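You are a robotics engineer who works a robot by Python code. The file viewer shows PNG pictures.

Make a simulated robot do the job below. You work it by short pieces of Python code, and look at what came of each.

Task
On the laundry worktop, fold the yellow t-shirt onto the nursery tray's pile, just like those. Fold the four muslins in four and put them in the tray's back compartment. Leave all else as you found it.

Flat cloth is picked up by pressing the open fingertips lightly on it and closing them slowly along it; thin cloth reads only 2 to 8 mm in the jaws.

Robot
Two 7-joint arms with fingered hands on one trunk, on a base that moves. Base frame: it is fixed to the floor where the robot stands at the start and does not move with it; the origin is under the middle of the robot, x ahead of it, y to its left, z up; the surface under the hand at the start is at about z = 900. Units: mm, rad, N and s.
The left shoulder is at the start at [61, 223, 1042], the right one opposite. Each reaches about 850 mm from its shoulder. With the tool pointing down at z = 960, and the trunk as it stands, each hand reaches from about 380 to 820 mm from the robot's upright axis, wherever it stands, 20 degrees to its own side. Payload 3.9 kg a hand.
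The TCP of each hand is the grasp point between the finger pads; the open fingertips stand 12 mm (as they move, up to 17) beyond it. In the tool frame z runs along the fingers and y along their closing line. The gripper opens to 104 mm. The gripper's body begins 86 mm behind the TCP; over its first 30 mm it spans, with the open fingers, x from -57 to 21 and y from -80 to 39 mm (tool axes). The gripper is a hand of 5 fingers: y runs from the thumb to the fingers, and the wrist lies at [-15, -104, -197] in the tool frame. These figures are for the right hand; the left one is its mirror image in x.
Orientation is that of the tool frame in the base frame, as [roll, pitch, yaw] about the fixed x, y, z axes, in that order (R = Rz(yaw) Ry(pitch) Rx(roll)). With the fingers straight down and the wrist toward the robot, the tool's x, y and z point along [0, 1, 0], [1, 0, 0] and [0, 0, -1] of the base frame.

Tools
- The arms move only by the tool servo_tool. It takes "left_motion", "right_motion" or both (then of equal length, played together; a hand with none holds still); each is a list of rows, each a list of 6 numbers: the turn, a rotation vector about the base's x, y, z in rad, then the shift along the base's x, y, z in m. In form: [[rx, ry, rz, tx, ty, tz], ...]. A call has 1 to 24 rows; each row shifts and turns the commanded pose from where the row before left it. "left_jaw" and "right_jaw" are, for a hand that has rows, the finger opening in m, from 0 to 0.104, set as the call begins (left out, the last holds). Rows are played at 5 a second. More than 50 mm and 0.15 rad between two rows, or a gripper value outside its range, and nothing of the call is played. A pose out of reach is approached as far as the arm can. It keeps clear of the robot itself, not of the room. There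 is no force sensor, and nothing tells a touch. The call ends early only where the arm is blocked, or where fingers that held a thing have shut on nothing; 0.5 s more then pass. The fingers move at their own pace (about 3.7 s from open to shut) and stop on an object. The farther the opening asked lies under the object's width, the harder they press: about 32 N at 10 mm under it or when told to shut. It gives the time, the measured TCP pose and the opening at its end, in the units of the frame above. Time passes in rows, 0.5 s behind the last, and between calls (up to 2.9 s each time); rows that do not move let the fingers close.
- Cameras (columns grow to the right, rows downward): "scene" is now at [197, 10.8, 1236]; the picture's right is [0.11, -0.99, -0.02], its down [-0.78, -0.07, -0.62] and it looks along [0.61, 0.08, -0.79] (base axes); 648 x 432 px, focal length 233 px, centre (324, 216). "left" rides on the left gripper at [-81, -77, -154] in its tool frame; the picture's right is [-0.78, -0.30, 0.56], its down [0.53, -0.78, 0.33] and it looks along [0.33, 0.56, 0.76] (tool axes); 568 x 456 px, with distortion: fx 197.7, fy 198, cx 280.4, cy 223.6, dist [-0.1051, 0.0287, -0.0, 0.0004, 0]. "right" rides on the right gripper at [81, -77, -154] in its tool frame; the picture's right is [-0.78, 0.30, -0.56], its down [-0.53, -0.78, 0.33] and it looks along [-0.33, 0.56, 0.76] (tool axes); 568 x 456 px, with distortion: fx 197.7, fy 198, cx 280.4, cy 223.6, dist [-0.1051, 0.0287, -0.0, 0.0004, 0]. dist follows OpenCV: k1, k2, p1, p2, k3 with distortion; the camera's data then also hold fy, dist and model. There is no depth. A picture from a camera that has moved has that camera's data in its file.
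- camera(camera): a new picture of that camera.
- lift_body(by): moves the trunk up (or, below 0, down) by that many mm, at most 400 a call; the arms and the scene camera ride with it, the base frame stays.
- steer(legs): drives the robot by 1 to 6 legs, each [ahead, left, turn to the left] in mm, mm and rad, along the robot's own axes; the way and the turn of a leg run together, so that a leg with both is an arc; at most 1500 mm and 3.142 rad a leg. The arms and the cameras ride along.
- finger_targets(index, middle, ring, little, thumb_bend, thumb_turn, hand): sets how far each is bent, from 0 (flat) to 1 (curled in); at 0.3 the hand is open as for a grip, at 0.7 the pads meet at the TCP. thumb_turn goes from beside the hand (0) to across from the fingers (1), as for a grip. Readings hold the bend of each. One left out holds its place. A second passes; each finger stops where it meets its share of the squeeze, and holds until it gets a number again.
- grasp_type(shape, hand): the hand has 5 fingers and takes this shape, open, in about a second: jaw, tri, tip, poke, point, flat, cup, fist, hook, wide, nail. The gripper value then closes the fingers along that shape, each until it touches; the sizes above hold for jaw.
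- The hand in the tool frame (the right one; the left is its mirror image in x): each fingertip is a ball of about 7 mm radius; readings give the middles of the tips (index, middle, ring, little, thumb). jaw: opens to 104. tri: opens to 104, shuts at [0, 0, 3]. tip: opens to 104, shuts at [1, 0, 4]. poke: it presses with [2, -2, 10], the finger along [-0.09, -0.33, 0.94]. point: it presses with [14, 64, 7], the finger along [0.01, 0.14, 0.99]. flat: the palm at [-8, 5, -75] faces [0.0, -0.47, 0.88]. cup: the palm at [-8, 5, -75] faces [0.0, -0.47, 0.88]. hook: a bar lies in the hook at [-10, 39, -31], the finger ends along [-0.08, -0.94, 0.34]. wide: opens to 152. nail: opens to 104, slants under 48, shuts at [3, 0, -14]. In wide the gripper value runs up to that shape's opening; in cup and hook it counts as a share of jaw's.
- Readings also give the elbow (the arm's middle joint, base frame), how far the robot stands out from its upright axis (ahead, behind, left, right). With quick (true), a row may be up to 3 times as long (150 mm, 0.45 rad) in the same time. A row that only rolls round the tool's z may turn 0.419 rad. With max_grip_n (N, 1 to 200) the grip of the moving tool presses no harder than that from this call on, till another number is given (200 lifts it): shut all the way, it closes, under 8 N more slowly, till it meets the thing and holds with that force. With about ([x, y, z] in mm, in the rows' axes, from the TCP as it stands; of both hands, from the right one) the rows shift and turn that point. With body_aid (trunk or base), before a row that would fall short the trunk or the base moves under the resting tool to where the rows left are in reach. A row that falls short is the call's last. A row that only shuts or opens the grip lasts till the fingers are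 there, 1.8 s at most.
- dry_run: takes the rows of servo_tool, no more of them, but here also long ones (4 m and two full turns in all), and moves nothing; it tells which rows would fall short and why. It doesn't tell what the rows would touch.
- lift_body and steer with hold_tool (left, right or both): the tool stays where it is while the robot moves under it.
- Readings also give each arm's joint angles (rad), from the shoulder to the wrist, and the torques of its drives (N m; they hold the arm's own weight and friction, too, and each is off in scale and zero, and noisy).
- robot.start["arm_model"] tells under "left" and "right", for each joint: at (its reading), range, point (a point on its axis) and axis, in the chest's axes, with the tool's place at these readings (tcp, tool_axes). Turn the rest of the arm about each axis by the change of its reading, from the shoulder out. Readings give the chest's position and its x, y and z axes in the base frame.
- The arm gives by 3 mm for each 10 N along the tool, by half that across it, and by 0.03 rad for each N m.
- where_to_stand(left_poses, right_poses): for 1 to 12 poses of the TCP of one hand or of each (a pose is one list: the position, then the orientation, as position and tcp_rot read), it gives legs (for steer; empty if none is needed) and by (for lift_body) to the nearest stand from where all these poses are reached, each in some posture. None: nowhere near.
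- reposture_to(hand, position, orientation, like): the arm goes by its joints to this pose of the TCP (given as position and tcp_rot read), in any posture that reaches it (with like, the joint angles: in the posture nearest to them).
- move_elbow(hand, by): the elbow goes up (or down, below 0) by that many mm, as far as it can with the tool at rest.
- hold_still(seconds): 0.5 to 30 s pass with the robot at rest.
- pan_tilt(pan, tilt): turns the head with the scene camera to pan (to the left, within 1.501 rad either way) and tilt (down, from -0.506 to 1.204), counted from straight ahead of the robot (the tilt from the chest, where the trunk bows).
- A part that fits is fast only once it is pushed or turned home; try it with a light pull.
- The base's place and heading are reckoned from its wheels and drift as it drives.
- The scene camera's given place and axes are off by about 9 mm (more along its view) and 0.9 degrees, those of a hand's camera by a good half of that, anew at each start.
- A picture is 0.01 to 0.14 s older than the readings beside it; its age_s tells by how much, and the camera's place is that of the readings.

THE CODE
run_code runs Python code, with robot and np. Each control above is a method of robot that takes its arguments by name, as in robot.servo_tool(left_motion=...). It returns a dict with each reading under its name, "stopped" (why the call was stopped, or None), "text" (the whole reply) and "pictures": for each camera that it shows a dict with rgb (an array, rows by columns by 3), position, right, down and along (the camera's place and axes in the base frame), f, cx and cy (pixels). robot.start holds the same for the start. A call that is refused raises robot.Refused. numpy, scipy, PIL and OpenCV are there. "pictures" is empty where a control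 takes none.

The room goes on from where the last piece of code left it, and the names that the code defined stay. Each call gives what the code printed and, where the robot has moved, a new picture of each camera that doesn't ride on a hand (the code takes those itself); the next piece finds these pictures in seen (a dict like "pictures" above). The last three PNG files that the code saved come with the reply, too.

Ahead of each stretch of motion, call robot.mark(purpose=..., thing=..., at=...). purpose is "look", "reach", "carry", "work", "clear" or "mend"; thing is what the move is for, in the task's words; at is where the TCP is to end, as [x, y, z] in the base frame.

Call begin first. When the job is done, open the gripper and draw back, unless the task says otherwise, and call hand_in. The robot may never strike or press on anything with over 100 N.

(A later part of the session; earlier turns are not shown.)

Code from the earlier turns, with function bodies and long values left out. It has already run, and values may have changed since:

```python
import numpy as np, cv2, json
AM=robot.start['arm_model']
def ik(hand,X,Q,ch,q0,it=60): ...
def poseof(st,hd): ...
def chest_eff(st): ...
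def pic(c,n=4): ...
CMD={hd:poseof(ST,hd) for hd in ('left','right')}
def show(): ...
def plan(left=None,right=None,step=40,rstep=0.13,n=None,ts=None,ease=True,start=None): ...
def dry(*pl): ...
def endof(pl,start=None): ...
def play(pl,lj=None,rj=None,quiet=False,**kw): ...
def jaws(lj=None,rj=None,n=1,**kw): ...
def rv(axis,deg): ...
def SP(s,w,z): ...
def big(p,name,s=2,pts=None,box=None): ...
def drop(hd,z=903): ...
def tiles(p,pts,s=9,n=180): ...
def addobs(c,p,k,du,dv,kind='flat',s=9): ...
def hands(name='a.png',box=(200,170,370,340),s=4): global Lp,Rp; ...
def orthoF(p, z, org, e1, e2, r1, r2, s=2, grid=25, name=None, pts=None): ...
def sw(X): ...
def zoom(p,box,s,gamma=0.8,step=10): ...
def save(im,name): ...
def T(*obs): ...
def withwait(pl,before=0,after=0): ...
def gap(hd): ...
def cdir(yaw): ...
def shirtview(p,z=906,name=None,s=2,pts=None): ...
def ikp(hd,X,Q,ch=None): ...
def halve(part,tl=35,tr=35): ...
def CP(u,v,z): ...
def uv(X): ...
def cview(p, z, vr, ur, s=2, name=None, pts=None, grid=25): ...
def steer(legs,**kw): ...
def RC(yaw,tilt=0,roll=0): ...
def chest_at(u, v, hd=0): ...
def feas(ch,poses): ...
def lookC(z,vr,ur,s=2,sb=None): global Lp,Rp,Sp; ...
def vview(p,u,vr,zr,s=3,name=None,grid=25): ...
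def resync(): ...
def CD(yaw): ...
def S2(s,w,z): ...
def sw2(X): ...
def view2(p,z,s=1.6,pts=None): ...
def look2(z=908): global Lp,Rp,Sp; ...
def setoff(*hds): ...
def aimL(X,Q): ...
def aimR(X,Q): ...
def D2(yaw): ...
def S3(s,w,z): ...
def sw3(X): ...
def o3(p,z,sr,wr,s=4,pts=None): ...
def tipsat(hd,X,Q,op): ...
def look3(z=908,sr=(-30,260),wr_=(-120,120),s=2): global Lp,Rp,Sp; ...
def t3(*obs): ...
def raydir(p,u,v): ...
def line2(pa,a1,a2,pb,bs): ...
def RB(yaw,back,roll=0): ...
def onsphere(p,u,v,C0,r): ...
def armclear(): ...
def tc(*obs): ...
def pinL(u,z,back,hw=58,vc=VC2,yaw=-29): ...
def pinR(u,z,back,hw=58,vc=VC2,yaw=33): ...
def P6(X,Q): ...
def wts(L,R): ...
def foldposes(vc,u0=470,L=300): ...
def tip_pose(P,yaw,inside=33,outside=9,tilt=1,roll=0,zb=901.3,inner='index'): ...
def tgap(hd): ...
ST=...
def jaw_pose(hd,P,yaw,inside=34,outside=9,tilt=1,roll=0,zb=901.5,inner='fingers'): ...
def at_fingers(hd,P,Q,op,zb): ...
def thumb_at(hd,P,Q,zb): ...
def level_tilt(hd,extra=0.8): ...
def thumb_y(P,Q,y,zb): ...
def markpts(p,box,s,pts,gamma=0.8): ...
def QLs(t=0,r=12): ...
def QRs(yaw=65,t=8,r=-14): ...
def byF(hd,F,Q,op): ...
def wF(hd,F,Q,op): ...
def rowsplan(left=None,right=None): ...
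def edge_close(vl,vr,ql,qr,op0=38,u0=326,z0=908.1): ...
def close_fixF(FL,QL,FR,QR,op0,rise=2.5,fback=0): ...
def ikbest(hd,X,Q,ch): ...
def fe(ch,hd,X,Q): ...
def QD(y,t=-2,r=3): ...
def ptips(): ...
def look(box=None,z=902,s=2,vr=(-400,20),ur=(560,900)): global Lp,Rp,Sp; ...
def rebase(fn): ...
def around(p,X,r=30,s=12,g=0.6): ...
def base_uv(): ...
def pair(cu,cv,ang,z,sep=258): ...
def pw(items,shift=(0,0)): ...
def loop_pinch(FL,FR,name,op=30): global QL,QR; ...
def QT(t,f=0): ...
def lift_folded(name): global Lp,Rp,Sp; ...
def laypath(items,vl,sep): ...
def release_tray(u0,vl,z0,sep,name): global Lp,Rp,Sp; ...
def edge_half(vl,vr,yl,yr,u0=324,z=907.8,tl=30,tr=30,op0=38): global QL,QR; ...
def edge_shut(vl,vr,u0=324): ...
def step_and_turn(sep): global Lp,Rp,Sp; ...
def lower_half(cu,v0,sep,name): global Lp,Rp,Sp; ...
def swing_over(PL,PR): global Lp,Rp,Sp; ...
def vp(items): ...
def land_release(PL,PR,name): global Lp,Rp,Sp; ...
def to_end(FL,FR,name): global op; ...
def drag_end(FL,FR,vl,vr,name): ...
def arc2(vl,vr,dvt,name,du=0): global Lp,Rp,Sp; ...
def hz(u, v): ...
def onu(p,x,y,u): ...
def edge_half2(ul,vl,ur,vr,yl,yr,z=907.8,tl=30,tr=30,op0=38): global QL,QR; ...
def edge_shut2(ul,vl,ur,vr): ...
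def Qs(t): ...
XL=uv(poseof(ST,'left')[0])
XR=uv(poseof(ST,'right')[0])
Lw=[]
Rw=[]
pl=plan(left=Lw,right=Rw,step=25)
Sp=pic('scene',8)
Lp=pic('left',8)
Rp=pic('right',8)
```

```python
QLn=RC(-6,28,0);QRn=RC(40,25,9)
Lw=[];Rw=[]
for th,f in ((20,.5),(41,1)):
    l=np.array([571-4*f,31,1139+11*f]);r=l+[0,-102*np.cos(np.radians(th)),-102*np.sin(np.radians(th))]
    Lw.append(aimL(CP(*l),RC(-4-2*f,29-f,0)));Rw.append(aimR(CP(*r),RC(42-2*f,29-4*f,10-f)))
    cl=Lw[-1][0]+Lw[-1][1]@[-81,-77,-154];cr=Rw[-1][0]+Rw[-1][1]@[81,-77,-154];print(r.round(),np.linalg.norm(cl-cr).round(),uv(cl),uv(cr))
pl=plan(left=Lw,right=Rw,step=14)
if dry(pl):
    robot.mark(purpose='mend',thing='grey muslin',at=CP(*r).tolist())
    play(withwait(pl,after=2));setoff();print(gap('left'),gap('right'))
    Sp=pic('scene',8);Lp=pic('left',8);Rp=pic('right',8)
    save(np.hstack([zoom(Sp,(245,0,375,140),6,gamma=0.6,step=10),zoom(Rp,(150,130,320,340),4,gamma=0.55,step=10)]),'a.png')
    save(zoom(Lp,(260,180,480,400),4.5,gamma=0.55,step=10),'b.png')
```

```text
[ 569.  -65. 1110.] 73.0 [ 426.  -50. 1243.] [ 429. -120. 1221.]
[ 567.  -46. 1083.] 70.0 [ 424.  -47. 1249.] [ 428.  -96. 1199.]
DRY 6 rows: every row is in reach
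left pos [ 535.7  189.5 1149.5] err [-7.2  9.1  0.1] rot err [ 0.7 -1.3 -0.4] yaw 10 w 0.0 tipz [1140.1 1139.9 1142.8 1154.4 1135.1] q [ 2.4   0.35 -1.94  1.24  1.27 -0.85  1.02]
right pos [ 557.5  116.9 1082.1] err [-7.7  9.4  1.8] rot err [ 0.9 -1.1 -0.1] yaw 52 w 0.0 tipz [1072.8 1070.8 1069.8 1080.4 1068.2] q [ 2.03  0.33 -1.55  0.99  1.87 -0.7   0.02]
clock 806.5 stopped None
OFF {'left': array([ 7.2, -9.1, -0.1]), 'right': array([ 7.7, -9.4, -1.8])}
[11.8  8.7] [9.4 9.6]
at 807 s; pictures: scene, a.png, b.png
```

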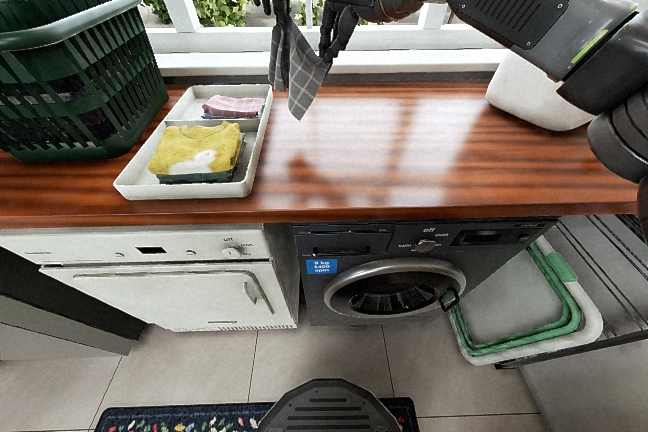

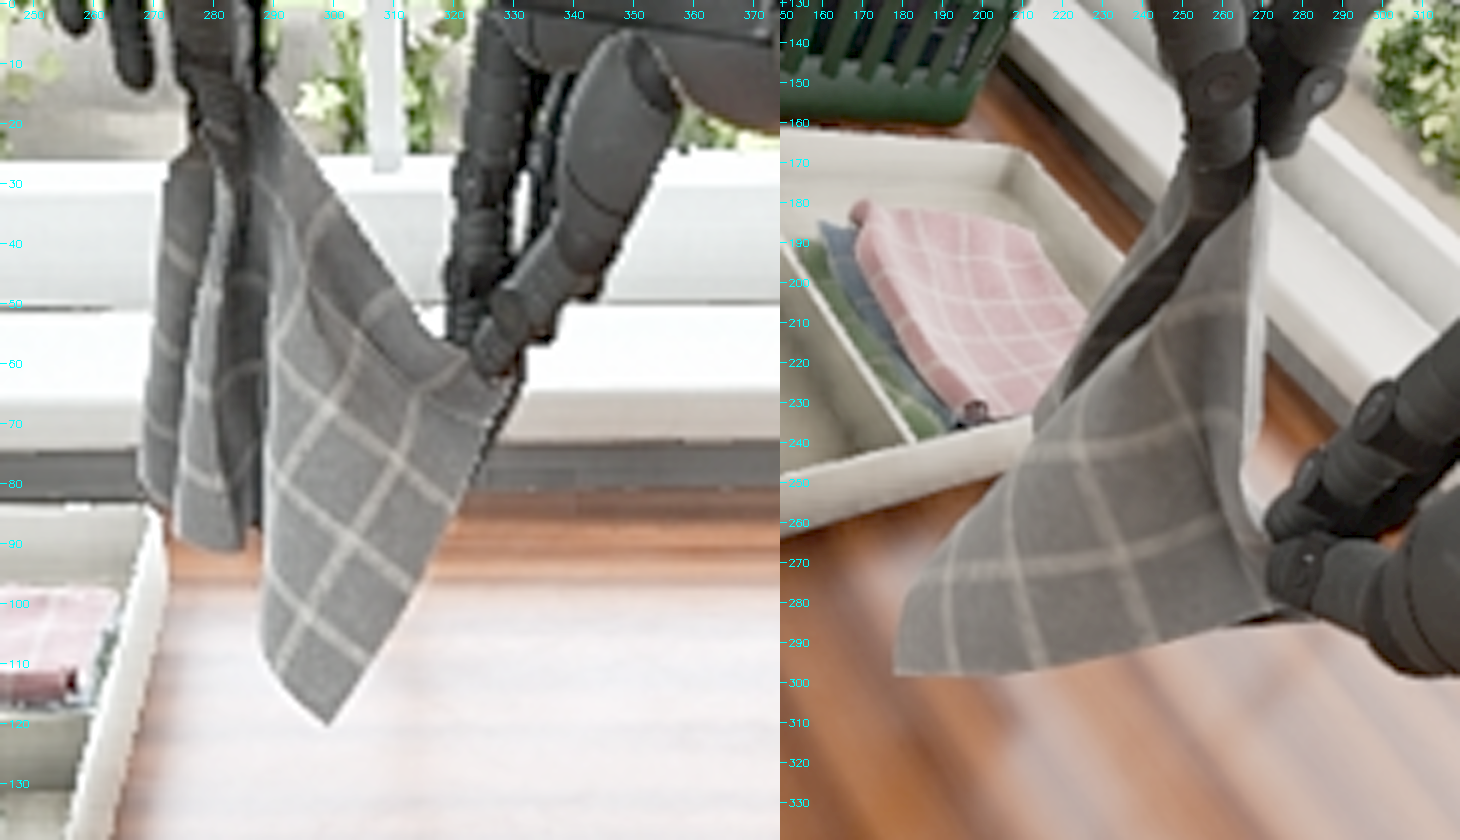

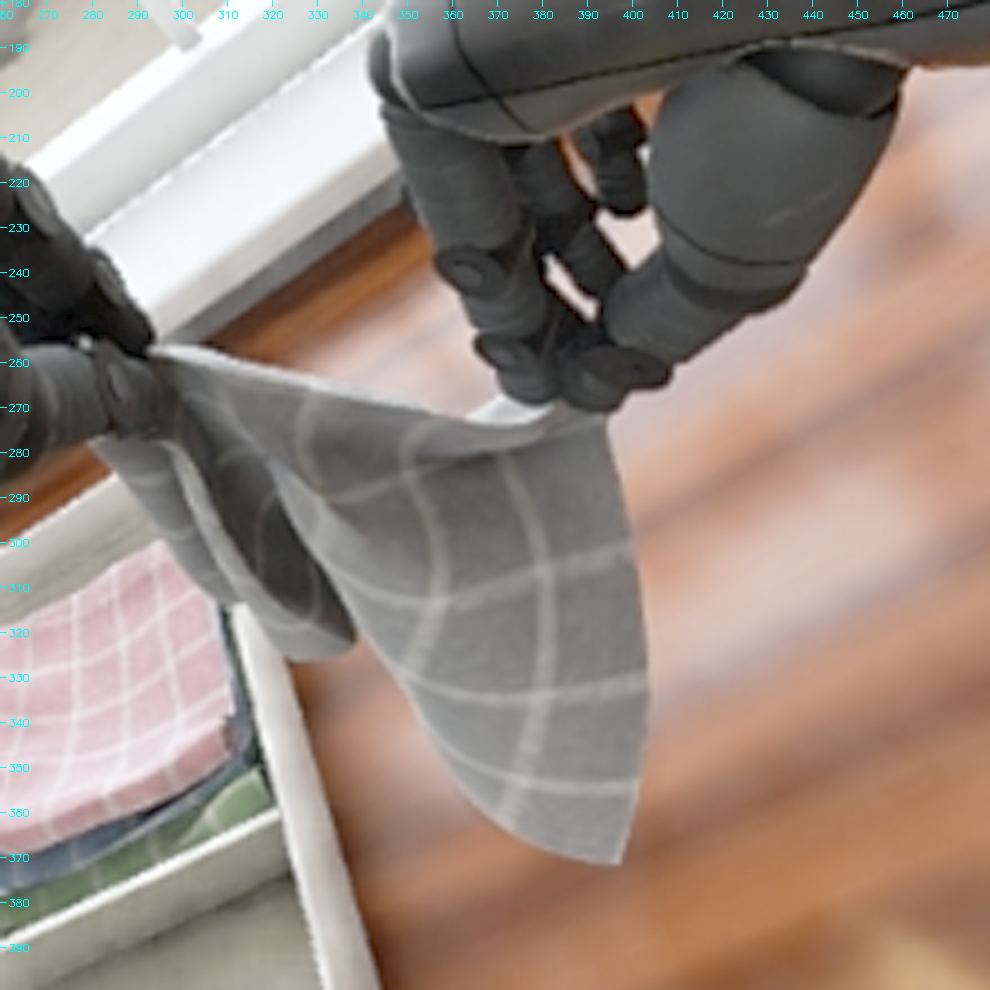

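```python
print('A1',tc((Sp,299,120),(Lp,397,371),(Rp,178,298)))
QRn=RC(34,22,8)
pl=rowsplan(right=[aimR(CP(567,-46,1083),RC(39,24.5,9)),aimR(CP(567,-45,1081),RC(37,24,9)),aimR(CP(567,-44,1078),RC(35,23,8)),aimR(CP(567,-42,1074),QRn),aimR(CP(567,-40,1070),QRn),aimR(CP(567,-39,1068),QRn)])
if dry(pl):
    play(withwait(pl,after=1),rj=36);print(gap('left'),gap('right'));ptips()
    Sp=pic('scene',8);Lp=pic('left',8);Rp=pic('right',8)
    save(np.hstack([zoom(Sp,(245,0,375,140),6,gamma=0.6,step=10),zoom(Rp,(150,130,320,340),4,gamma=0.55,step=10)]),'a.png')
    save(zoom(Lp,(260,180,480,400),4.5,gamma=0.55,step=10),'b.png')
```

```text
A1 ([520.0, 12.0, 969.0], array([1.6, 1.2, 0.6]))
DRY 6 rows: every row is in reach
left pos [ 535.4  189.7 1149.8] err [-7.5  9.3  0.4] rot err [ 0.7 -1.3 -0.4] yaw 10 w 0.0 tipz [1140.4 1140.2 1143.1 1154.7 1135.4] q [ 2.4   0.35 -1.94  1.24  1.28 -0.85  1.02]
right pos [ 554.8  123.6 1067.8] err [-7.6  9.4  1.6] rot err [ 0.6 -1.  -0.2] yaw 47 w 34.8 tipz [1067.4 1065.5 1067.1 1076.6 1048.3] q [ 2.08  0.3  -1.66  1.03  1.75 -0.69  0.26]
clock 809.1 stopped None
[11.8  8.7] [51. 52.]
left [[573.6, 25.0, 1147.4], [571.9, 40.6, 1147.2], [569.6, 57.7, 1150.1], [567.8, 72.5, 1161.7], [563.4, 30.0, 1142.4]]
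right [[584.3, -20.7, 1074.4], [594.9, -34.8, 1072.5], [602.3, -50.0, 1074.1], [609.9, -63.9, 1083.6], [547.1, -50.5, 1055.3]]
at 810 s; pictures: scene, a.png, b.png
```

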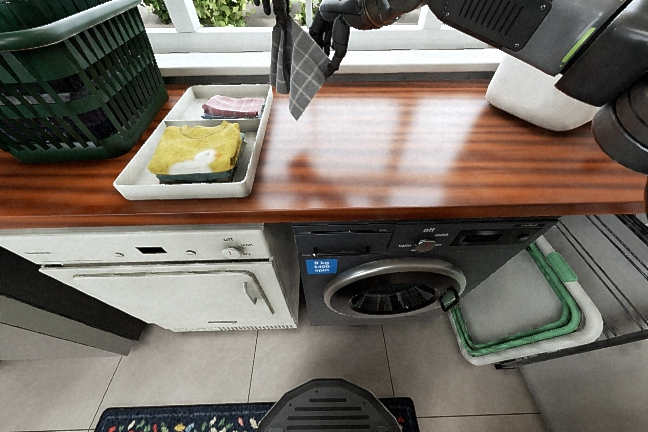

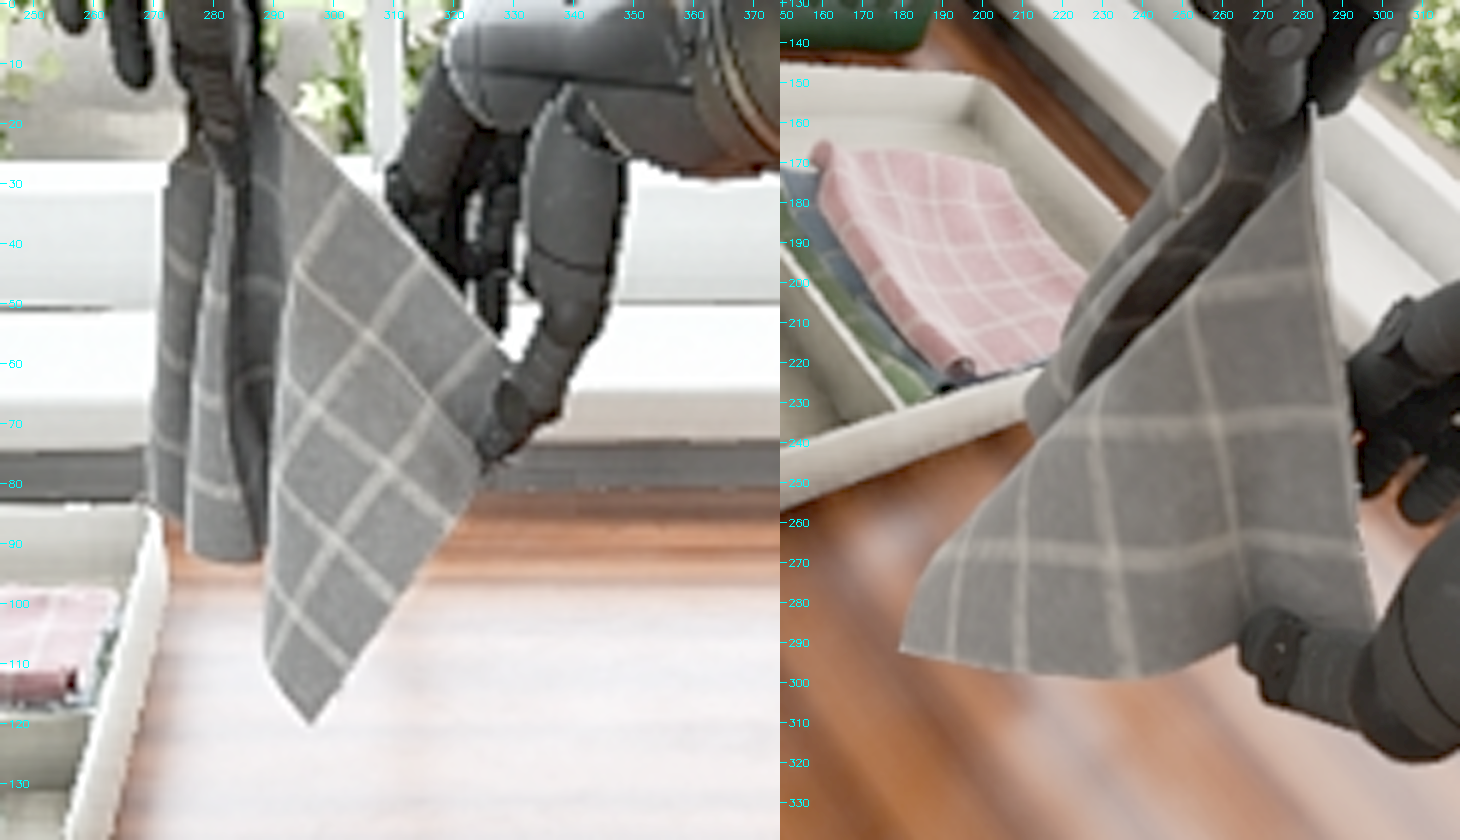

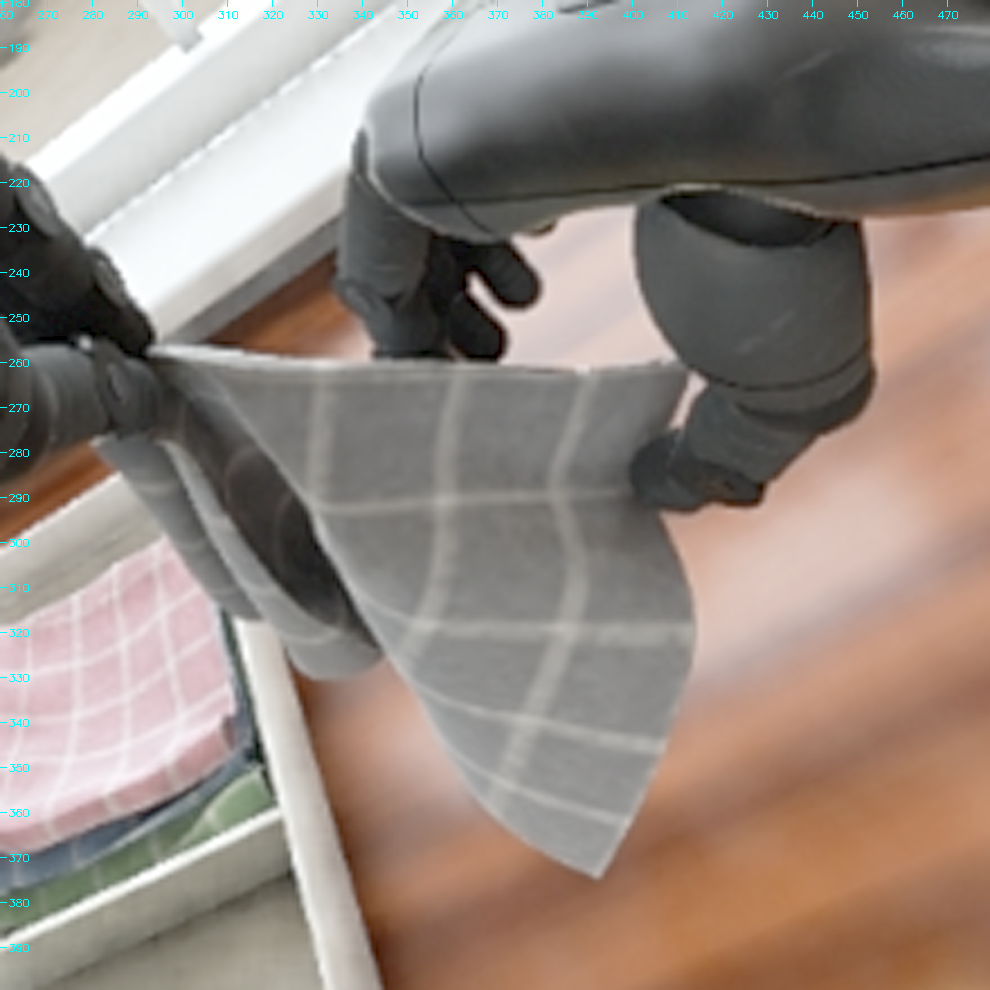

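```python
def T3(*o): return tc(*o)
print('loop3',tc((Lp,390,262),(Sp,326,56.5),(Rp,295,266)))
print('loop2',tc((Lp,361,261),(Sp,315.5,44),(Rp,291,233)))
print('E',tc((Lp,412,260),(Sp,331.5,62)))
print('x31',tc((Lp,383,289),(Sp,318,66.5),(Rp,263,266)))
print('x21',tc((Lp,358,291),(Sp,306.5,54.5),(Rp,259,236)))
print('x32',tc((Lp,387,318.5),(Sp,308,77.5),(Rp,234,270)))
print('hem2',tc((Lp,414,320),(Sp,320,87),(Rp,239,299)))
print('A1',tc((Lp,392.5,374),(Sp,296,120),(Rp,179.5,292)))
```

```text
loop3 ([564.0, -48.0, 1079.0], array([1.5, 1.4, 1.2]))
loop2 ([565.0, -27.0, 1100.0], array([0.8, 0.6, 1.2]))
E ([556.0, -63.0, 1072.0], array([4.7, 4.7]))
x31 ([550.0, -30.0, 1065.0], array([0.9, 1.3, 0.8]))
x21 ([547.0, -10.0, 1087.0], array([0.5, 0.3, 0.7]))
x32 ([532.0, -14.0, 1052.0], array([2.4, 3.3, 1.3]))
hem2 ([527.0, -35.0, 1036.0], array([1.3, 1.1, 1.5]))
A1 ([519.0, 19.0, 970.0], array([1.4, 1.8, 1. ]))
at 810 s; pictures: none, as the robot has not moved
```

```python
pl=rowsplan(right=[aimR(CP(565,-33,1067),QRn),aimR(CP(564,-28,1064),QRn),aimR(CP(564,-26,1062),QRn)])
if dry(pl):
    play(pl,rj=30,quiet=True)
    play(withwait(rowsplan(right=[CMD['right']]),after=5),rj=0,max_grip_n=14);print(gap('left'),gap('right'));ptips()
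    Sp=pic('scene',8);Lp=pic('left',8);Rp=pic('right',8)
    save(np.hstack([zoom(Sp,(245,0,375,140),6,gamma=0.6,step=10),zoom(Rp,(150,130,320,340),4,gamma=0.55,step=10)]),'a.png')
    save(zoom(Lp,(260,180,480,400),4.5,gamma=0.55,step=10),'b.png')
```

```text
DRY 3 rows: every row is in reach
left pos [ 535.4  189.7 1149.6] err [-7.5  9.3  0.2] rot err [ 0.7 -1.3 -0.4] yaw 10 w 0.0 tipz [1140.2 1140.4 1142.9 1154.5 1135.2] q [ 2.4   0.35 -1.94  1.24  1.28 -0.85  1.02]
right pos [ 547.8  135.5 1061.7] err [-8.   9.7  1.5] rot err [ 0.4 -1.1 -0.2] yaw 47 w 0.0 tipz [1053.7 1049.9 1051.7 1060.4 1046.9] q [ 2.1   0.28 -1.7   1.05  1.74 -0.66  0.3 ]
clock 814.0 stopped None
[11.8 10. ] [12.  13.8]
left [[573.6, 25.0, 1147.2], [573.1, 40.1, 1147.4], [569.6, 57.7, 1149.9], [567.8, 72.5, 1161.5], [563.4, 30.0, 1142.2]]
right [[559.7, -14.0, 1060.7], [573.5, -30.3, 1056.9], [578.9, -48.1, 1058.7], [586.2, -64.0, 1067.4], [556.7, -28.9, 1053.9]]
at 814 s; pictures: scene, a.png, b.png
```

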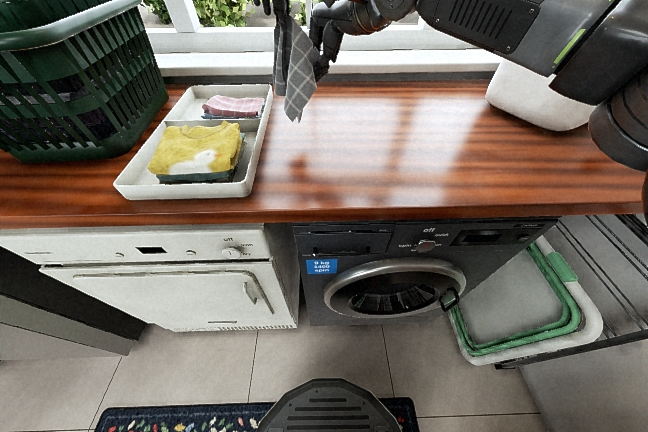

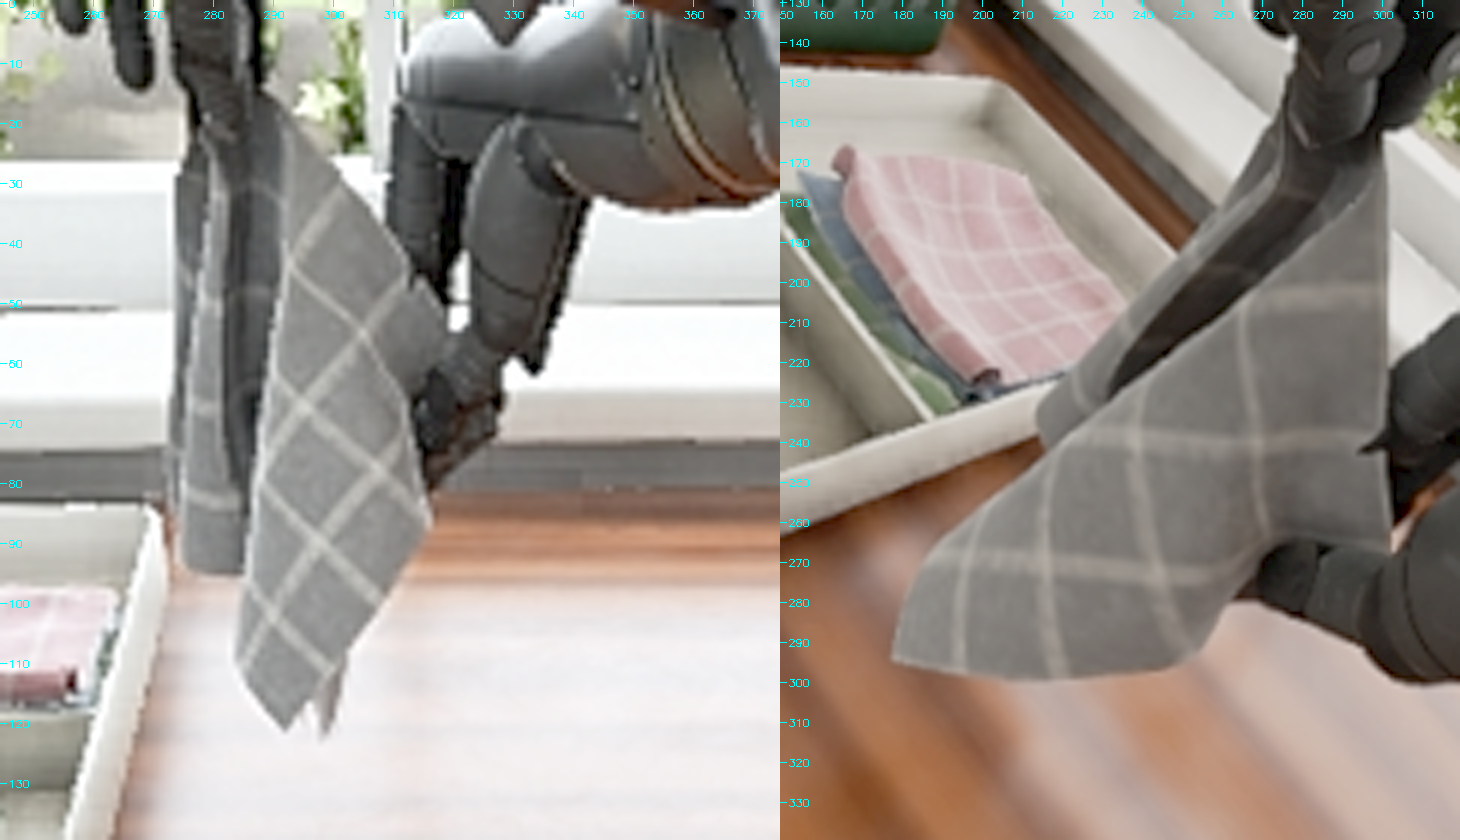

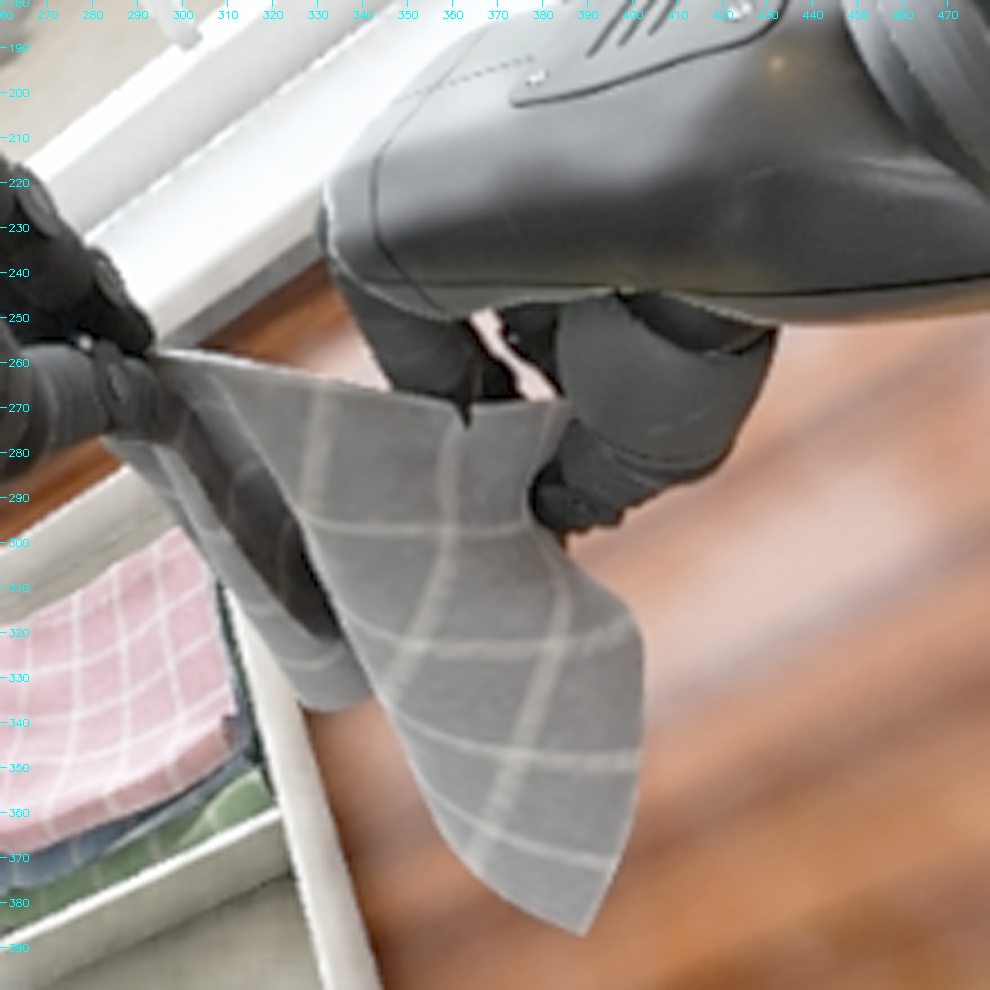

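```python
Lw=[];Rw=[]
for th,f in ((36,.5),(13,1)):
    l=np.array([567+4*f,31,1150-4*f]);r=l+[-3+3*f,-104*np.cos(np.radians(th)),-104*np.sin(np.radians(th))]
    Lw.append(aimL(CP(*l),RC(-6+2*f,28+f,0)));Rw.append(aimR(CP(*r),RC(34+6*f,22+7*f,8)))
    cl=Lw[-1][0]+Lw[-1][1]@[-81,-77,-154];cr=Rw[-1][0]+Rw[-1][1]@[81,-77,-154];print(r.round(),np.linalg.norm(cl-cr).round(),uv(cl),uv(cr))
pl=plan(left=Lw,right=Rw,step=14)
if dry(pl):
    play(withwait(pl,after=2));setoff();print(gap('left'),gap('right'))
    Sp=pic('scene',8);Lp=pic('left',8);Rp=pic('right',8)
    save(np.hstack([zoom(Sp,(245,0,375,140),6,gamma=0.6,step=10),zoom(Rp,(150,160,320,370),4,gamma=0.55,step=10)]),'a.png')
    save(zoom(Lp,(260,160,480,380),4.5,gamma=0.55,step=10),'b.png')
```

```text
[ 568.  -53. 1087.] 64.0 [ 426.  -48. 1247.] [ 424.  -94. 1201.]
[ 571.  -70. 1123.] 73.0 [ 428.  -51. 1243.] [ 424. -122. 1228.]
DRY 7 rows: every row is in reach
left pos [ 538.3  191.1 1146.5] err [-7.5  8.3  0.6] rot err [ 0.5 -1.1 -0.6] yaw 12 w 0.0 tipz [1137.2 1137.  1139.7 1151.2 1132. ] q [ 2.4   0.34 -1.96  1.25  1.23 -0.86  1.08]
right pos [ 566.9   94.7 1121.8] err [-8.2  9.4  1. ] rot err [ 0.6 -0.9 -0.1] yaw 52 w 0.0 tipz [1114.1 1110.3 1111.8 1120.  1107.7] q [ 2.06  0.38 -1.5   0.99  1.87 -0.72 -0.02]
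clock 816.5 stopped None
OFF {'left': array([ 7.5, -8.3, -0.6]), 'right': array([ 8.2, -9.4, -1. ])}
[11.8  8.7] [14.9 11.4]
at 818 s; pictures: scene, a.png, b.png
```

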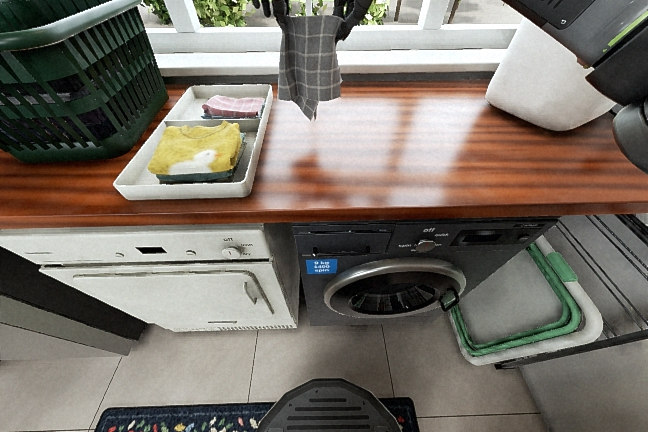

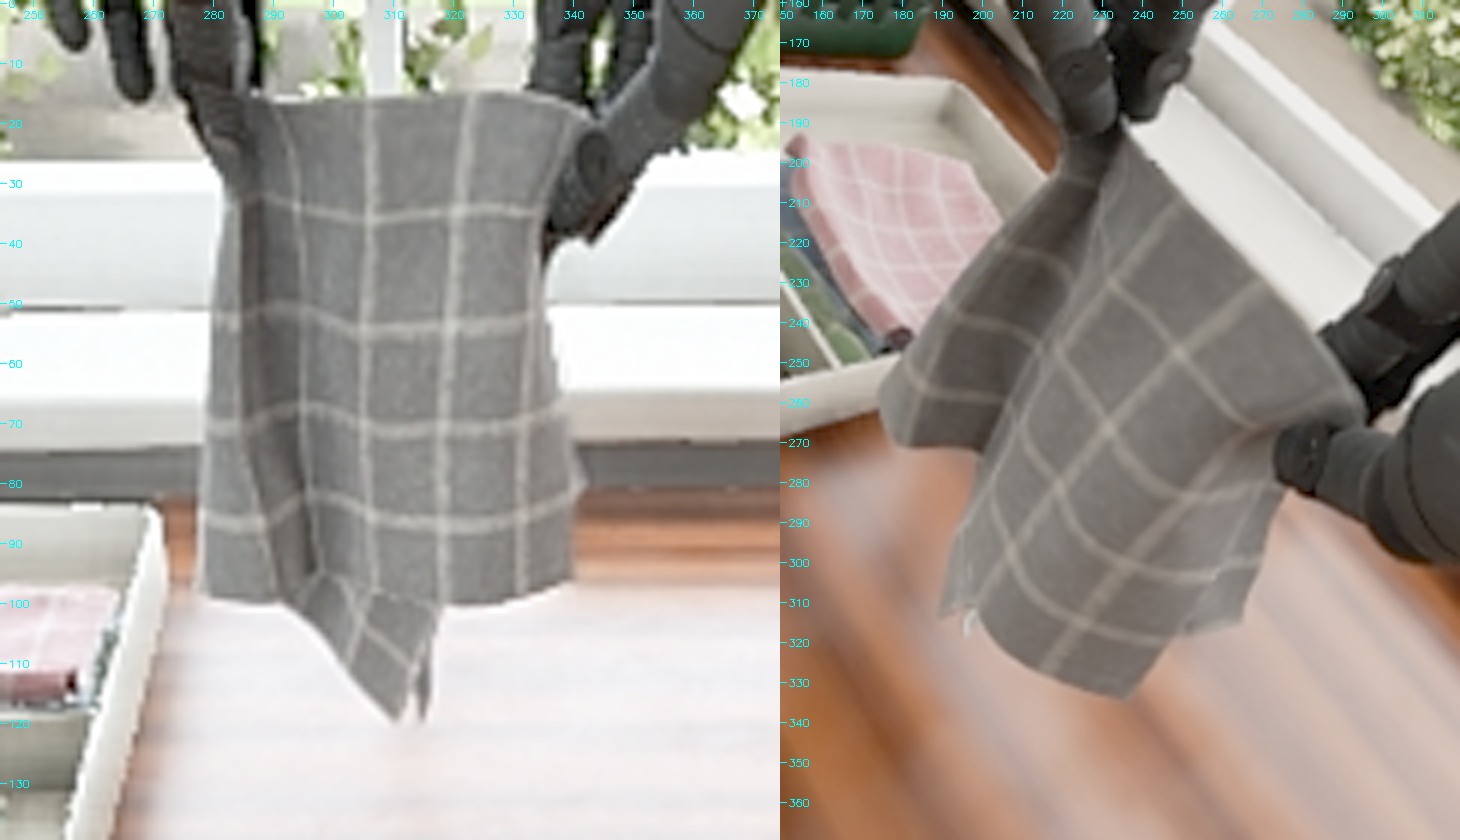

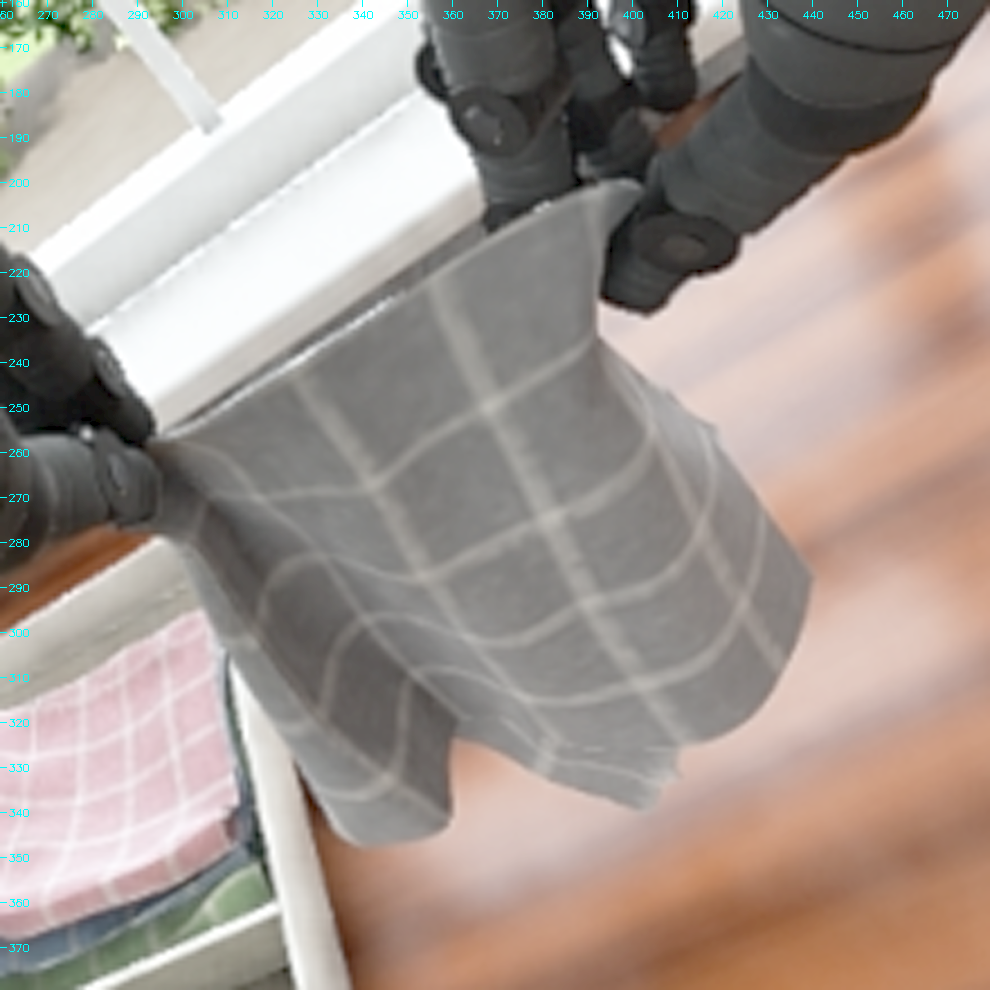

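```python
ch=chest_eff(ST);print(base_uv())
def ikfull(hd,X,Q,ch,q0=None):
    for q0_ in ([q0] if q0 is not None else [])+[ST[hd+'_joint angles'],AM[hd]['at'],[1.9,0.5,-1.6,1.5,1.5,-0.9,0.3],[1.2,0.3,-0.8,1.5,1.0,-1.0,0.0],[1.2,0.5,-0.8,1.5,0.0,0,0.0]]:
        q,e=ik(hd,X,Q,ch,q0_,80)
        if e<1.5: return q
    return None
print(np.round(AM['right']['range'],2).tolist() if 'range' in AM['right'] else AM['right'].keys())
for r in (45,60,75,90):
    for t in (0,15,30):
        q=ikfull('right',CP(521,15,1010),RC(0,t,r),ch);print(r,t,None if q is None else np.round(q,2))
```

```text
[-157.29253522  -47.58611523]
[[-1.15, 2.97], [-0.4, 2.57], [-2.57, 2.57], [0.03, 2.51], [-2.86, 2.86], [-2.01, 2.01], [-3.0, 3.0]]
45 0 [ 2.07  0.33 -1.82  1.25  1.72 -0.58  1.26]
45 15 [ 2.07  0.36 -1.82  1.48  0.95 -0.64  2.  ]
45 30 [ 1.83  0.35 -1.55  1.61  0.43 -1.01  2.17]
60 0 [ 1.99  0.41 -1.8   1.32  1.77 -0.33  1.29]
60 15 [ 1.84  0.44 -1.6   1.53  0.7  -0.58  2.17]
60 30 [ 1.6   0.37 -1.34  1.64  0.25 -0.96  2.28]
75 0 [ 1.84  0.46 -1.72  1.35  1.96 -0.12  1.12]
75 15 [ 1.51  0.45 -1.24  1.55  0.51 -0.54  2.19]
75 30 [ 1.35  0.34 -1.1   1.66  0.08 -0.88  2.36]
90 0 [ 1.51  0.46 -1.34  1.34  2.19 -0.1   0.72]
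90 15 [ 2.1   0.32 -2.26  1.54  2.56  0.62  1.08]
90 30 [ 1.09  0.2  -0.82  1.64 -0.07 -0.76  2.34]
at 818 s; pictures: none, as the robot has not moved
```

```python
Lw=[aimL(CP(569,31,1180),RC(-5,28,0)),aimL(CP(567,31,1208),RC(-6,28,0))]
Rw=[aimR(CP(567,-53,1121),RC(37,26,10)),aimR(CP(564,-30,1123),RC(34,22,12))]
p1=plan(left=Lw,right=Rw,step=16)
e=endof(p1)
p2a=plan(right=[aimR(CP(564,-36,1126),RC(34,22,13))],n=4,start=e)
p2=plan(right=[aimR(CP(556,-88,1128),RC(26,22,30)),aimR(CP(520,-98,1085),RC(10,21,60)),aimR(CP(503,-58,1058),RC(0,20,85))],step=22,rstep=0.12,start=endof(p2a,e))
if dry(p1,p2a,p2):
    robot.mark(purpose='mend',thing='grey muslin',at=CP(521,15,1058).tolist())
    play(p1,quiet=True)
    play(p2a,rj=40,quiet=True)
    play(withwait(p2,after=1));setoff();print(gap('left'),gap('right'),uv(np.array(ST['right_elbow'],float)));ptips()
    Sp=pic('scene',8);Lp=pic('left',8);Rp=pic('right',8)
    save(np.hstack([zoom(Sp,(245,0,375,140),6,gamma=0.6,step=10),zoom(Rp,(190,130,400,340),4,gamma=0.55,step=10)]),'a.png')
    save(zoom(Lp,(260,180,480,400),4.5,gamma=0.55,step=10),'b.png')
```

```text
DRY 23 rows: every row is in reach
left pos [ 535.1  191.6 1207.8] err [-7.3  9.2  0.4] rot err [ 0.5 -1.1 -0.3] yaw 10 w 0.0 tipz [1198.4 1198.3 1201.  1212.6 1193.4] q [ 2.44  0.29 -1.88  1.06  1.43 -0.91  0.82]
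right pos [ 499.2   88.4 1058. ] err [-7.8 10.6  1. ] rot err [-0.4 -0.5 -1. ] yaw -4 w 38.4 tipz [1057.4 1041.4 1024.9 1010.2 1049.9] q [ 1.54  0.65 -1.25  1.76  0.32 -0.57  2.56]
clock 824.8 stopped None
OFF {'left': array([ 7.3, -9.2, -0.4]), 'right': array([  7.8, -10.6,  -1. ])}
[11.8  8.7] [54. 55.] [ 171. -453.  991.]
left [[573.8, 26.9, 1205.4], [572.1, 42.5, 1205.3], [569.9, 59.6, 1208.0], [568.1, 74.5, 1219.6], [563.6, 31.9, 1200.4]]
right [[529.6, -62.1, 1064.4], [530.6, -64.0, 1048.4], [529.3, -69.7, 1031.9], [526.5, -83.0, 1017.2], [479.0, -43.9, 1056.9]]
at 825 s; pictures: scene, a.png, b.png
```

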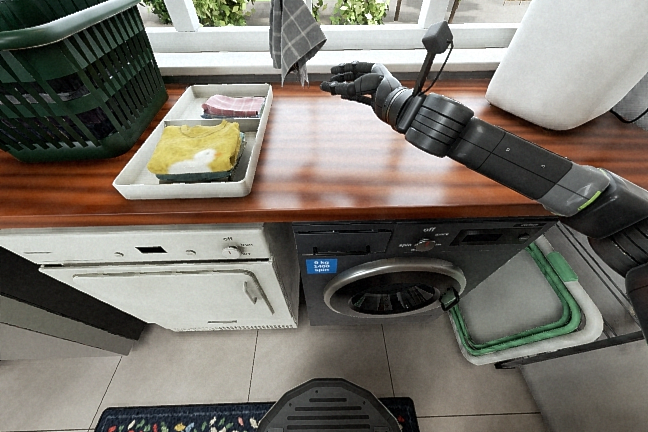

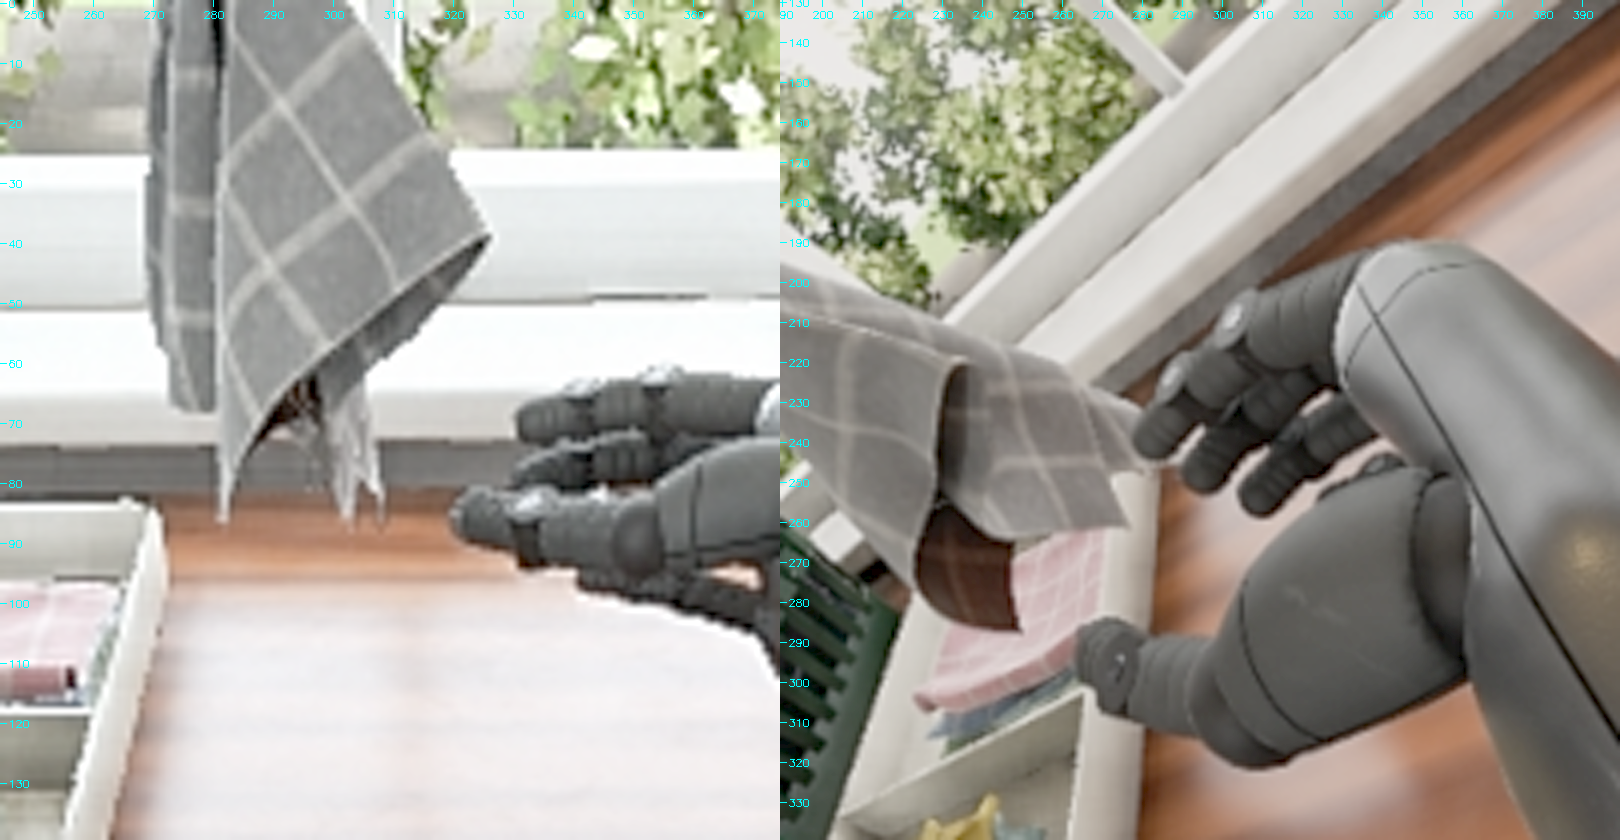

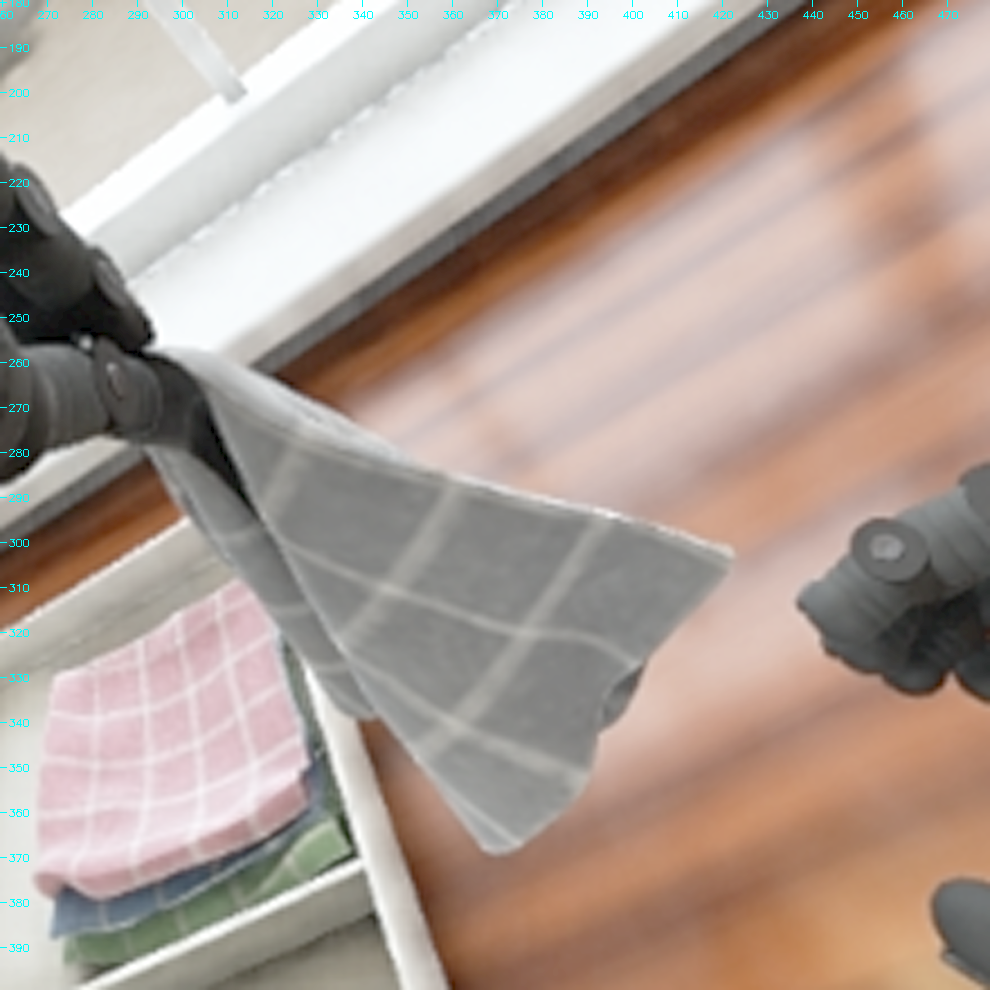

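```python
print('A1',tc((Sp,281.5,86.5),(Rp,249.5,287)))
for a in [(302.3,86),(307.8,84),(297.5,80)]:
    for b in [(276.5,261),(284,247)]:
        print(a,b,tc((Sp,*a),(Rp,*b)))
print('loopend',tc((Sp,326,38.5),(Lp,422.5,303),(Rp,235,218.5)))
save(np.hstack([zoom(Sp,(262,30,332,100),11,gamma=0.8,step=10),zoom(Rp,(195,200,305,310),7,gamma=0.6,step=10)]),'a.png')
save(zoom(Rp,(0,0,568,456),2,step=50),'b.png')
```

```text
A1 ([541.0, 45.0, 1028.0], array([2.4, 2.4]))
(302.3, 86) (276.5, 261) ([573.0, 4.0, 1017.0], array([1.3, 1.3]))
(302.3, 86) (284, 247) ([617.0, 8.0, 1001.0], array([0.1, 0.1]))
(307.8, 84) (276.5, 261) ([558.0, -9.0, 1027.0], array([1., 1.]))
(307.8, 84) (284, 247) ([597.0, -6.0, 1013.0], array([0.1, 0.1]))
(297.5, 80) (276.5, 261) ([581.0, 12.0, 1019.0], array([8.5, 8.5]))
(297.5, 80) (284, 247) ([627.0, 17.0, 1002.0], array([7.8, 7.8]))
loopend ([525.0, -48.0, 1115.0], array([1.4, 0.9, 0.8]))
at 825 s; pictures: a.png, b.png
```

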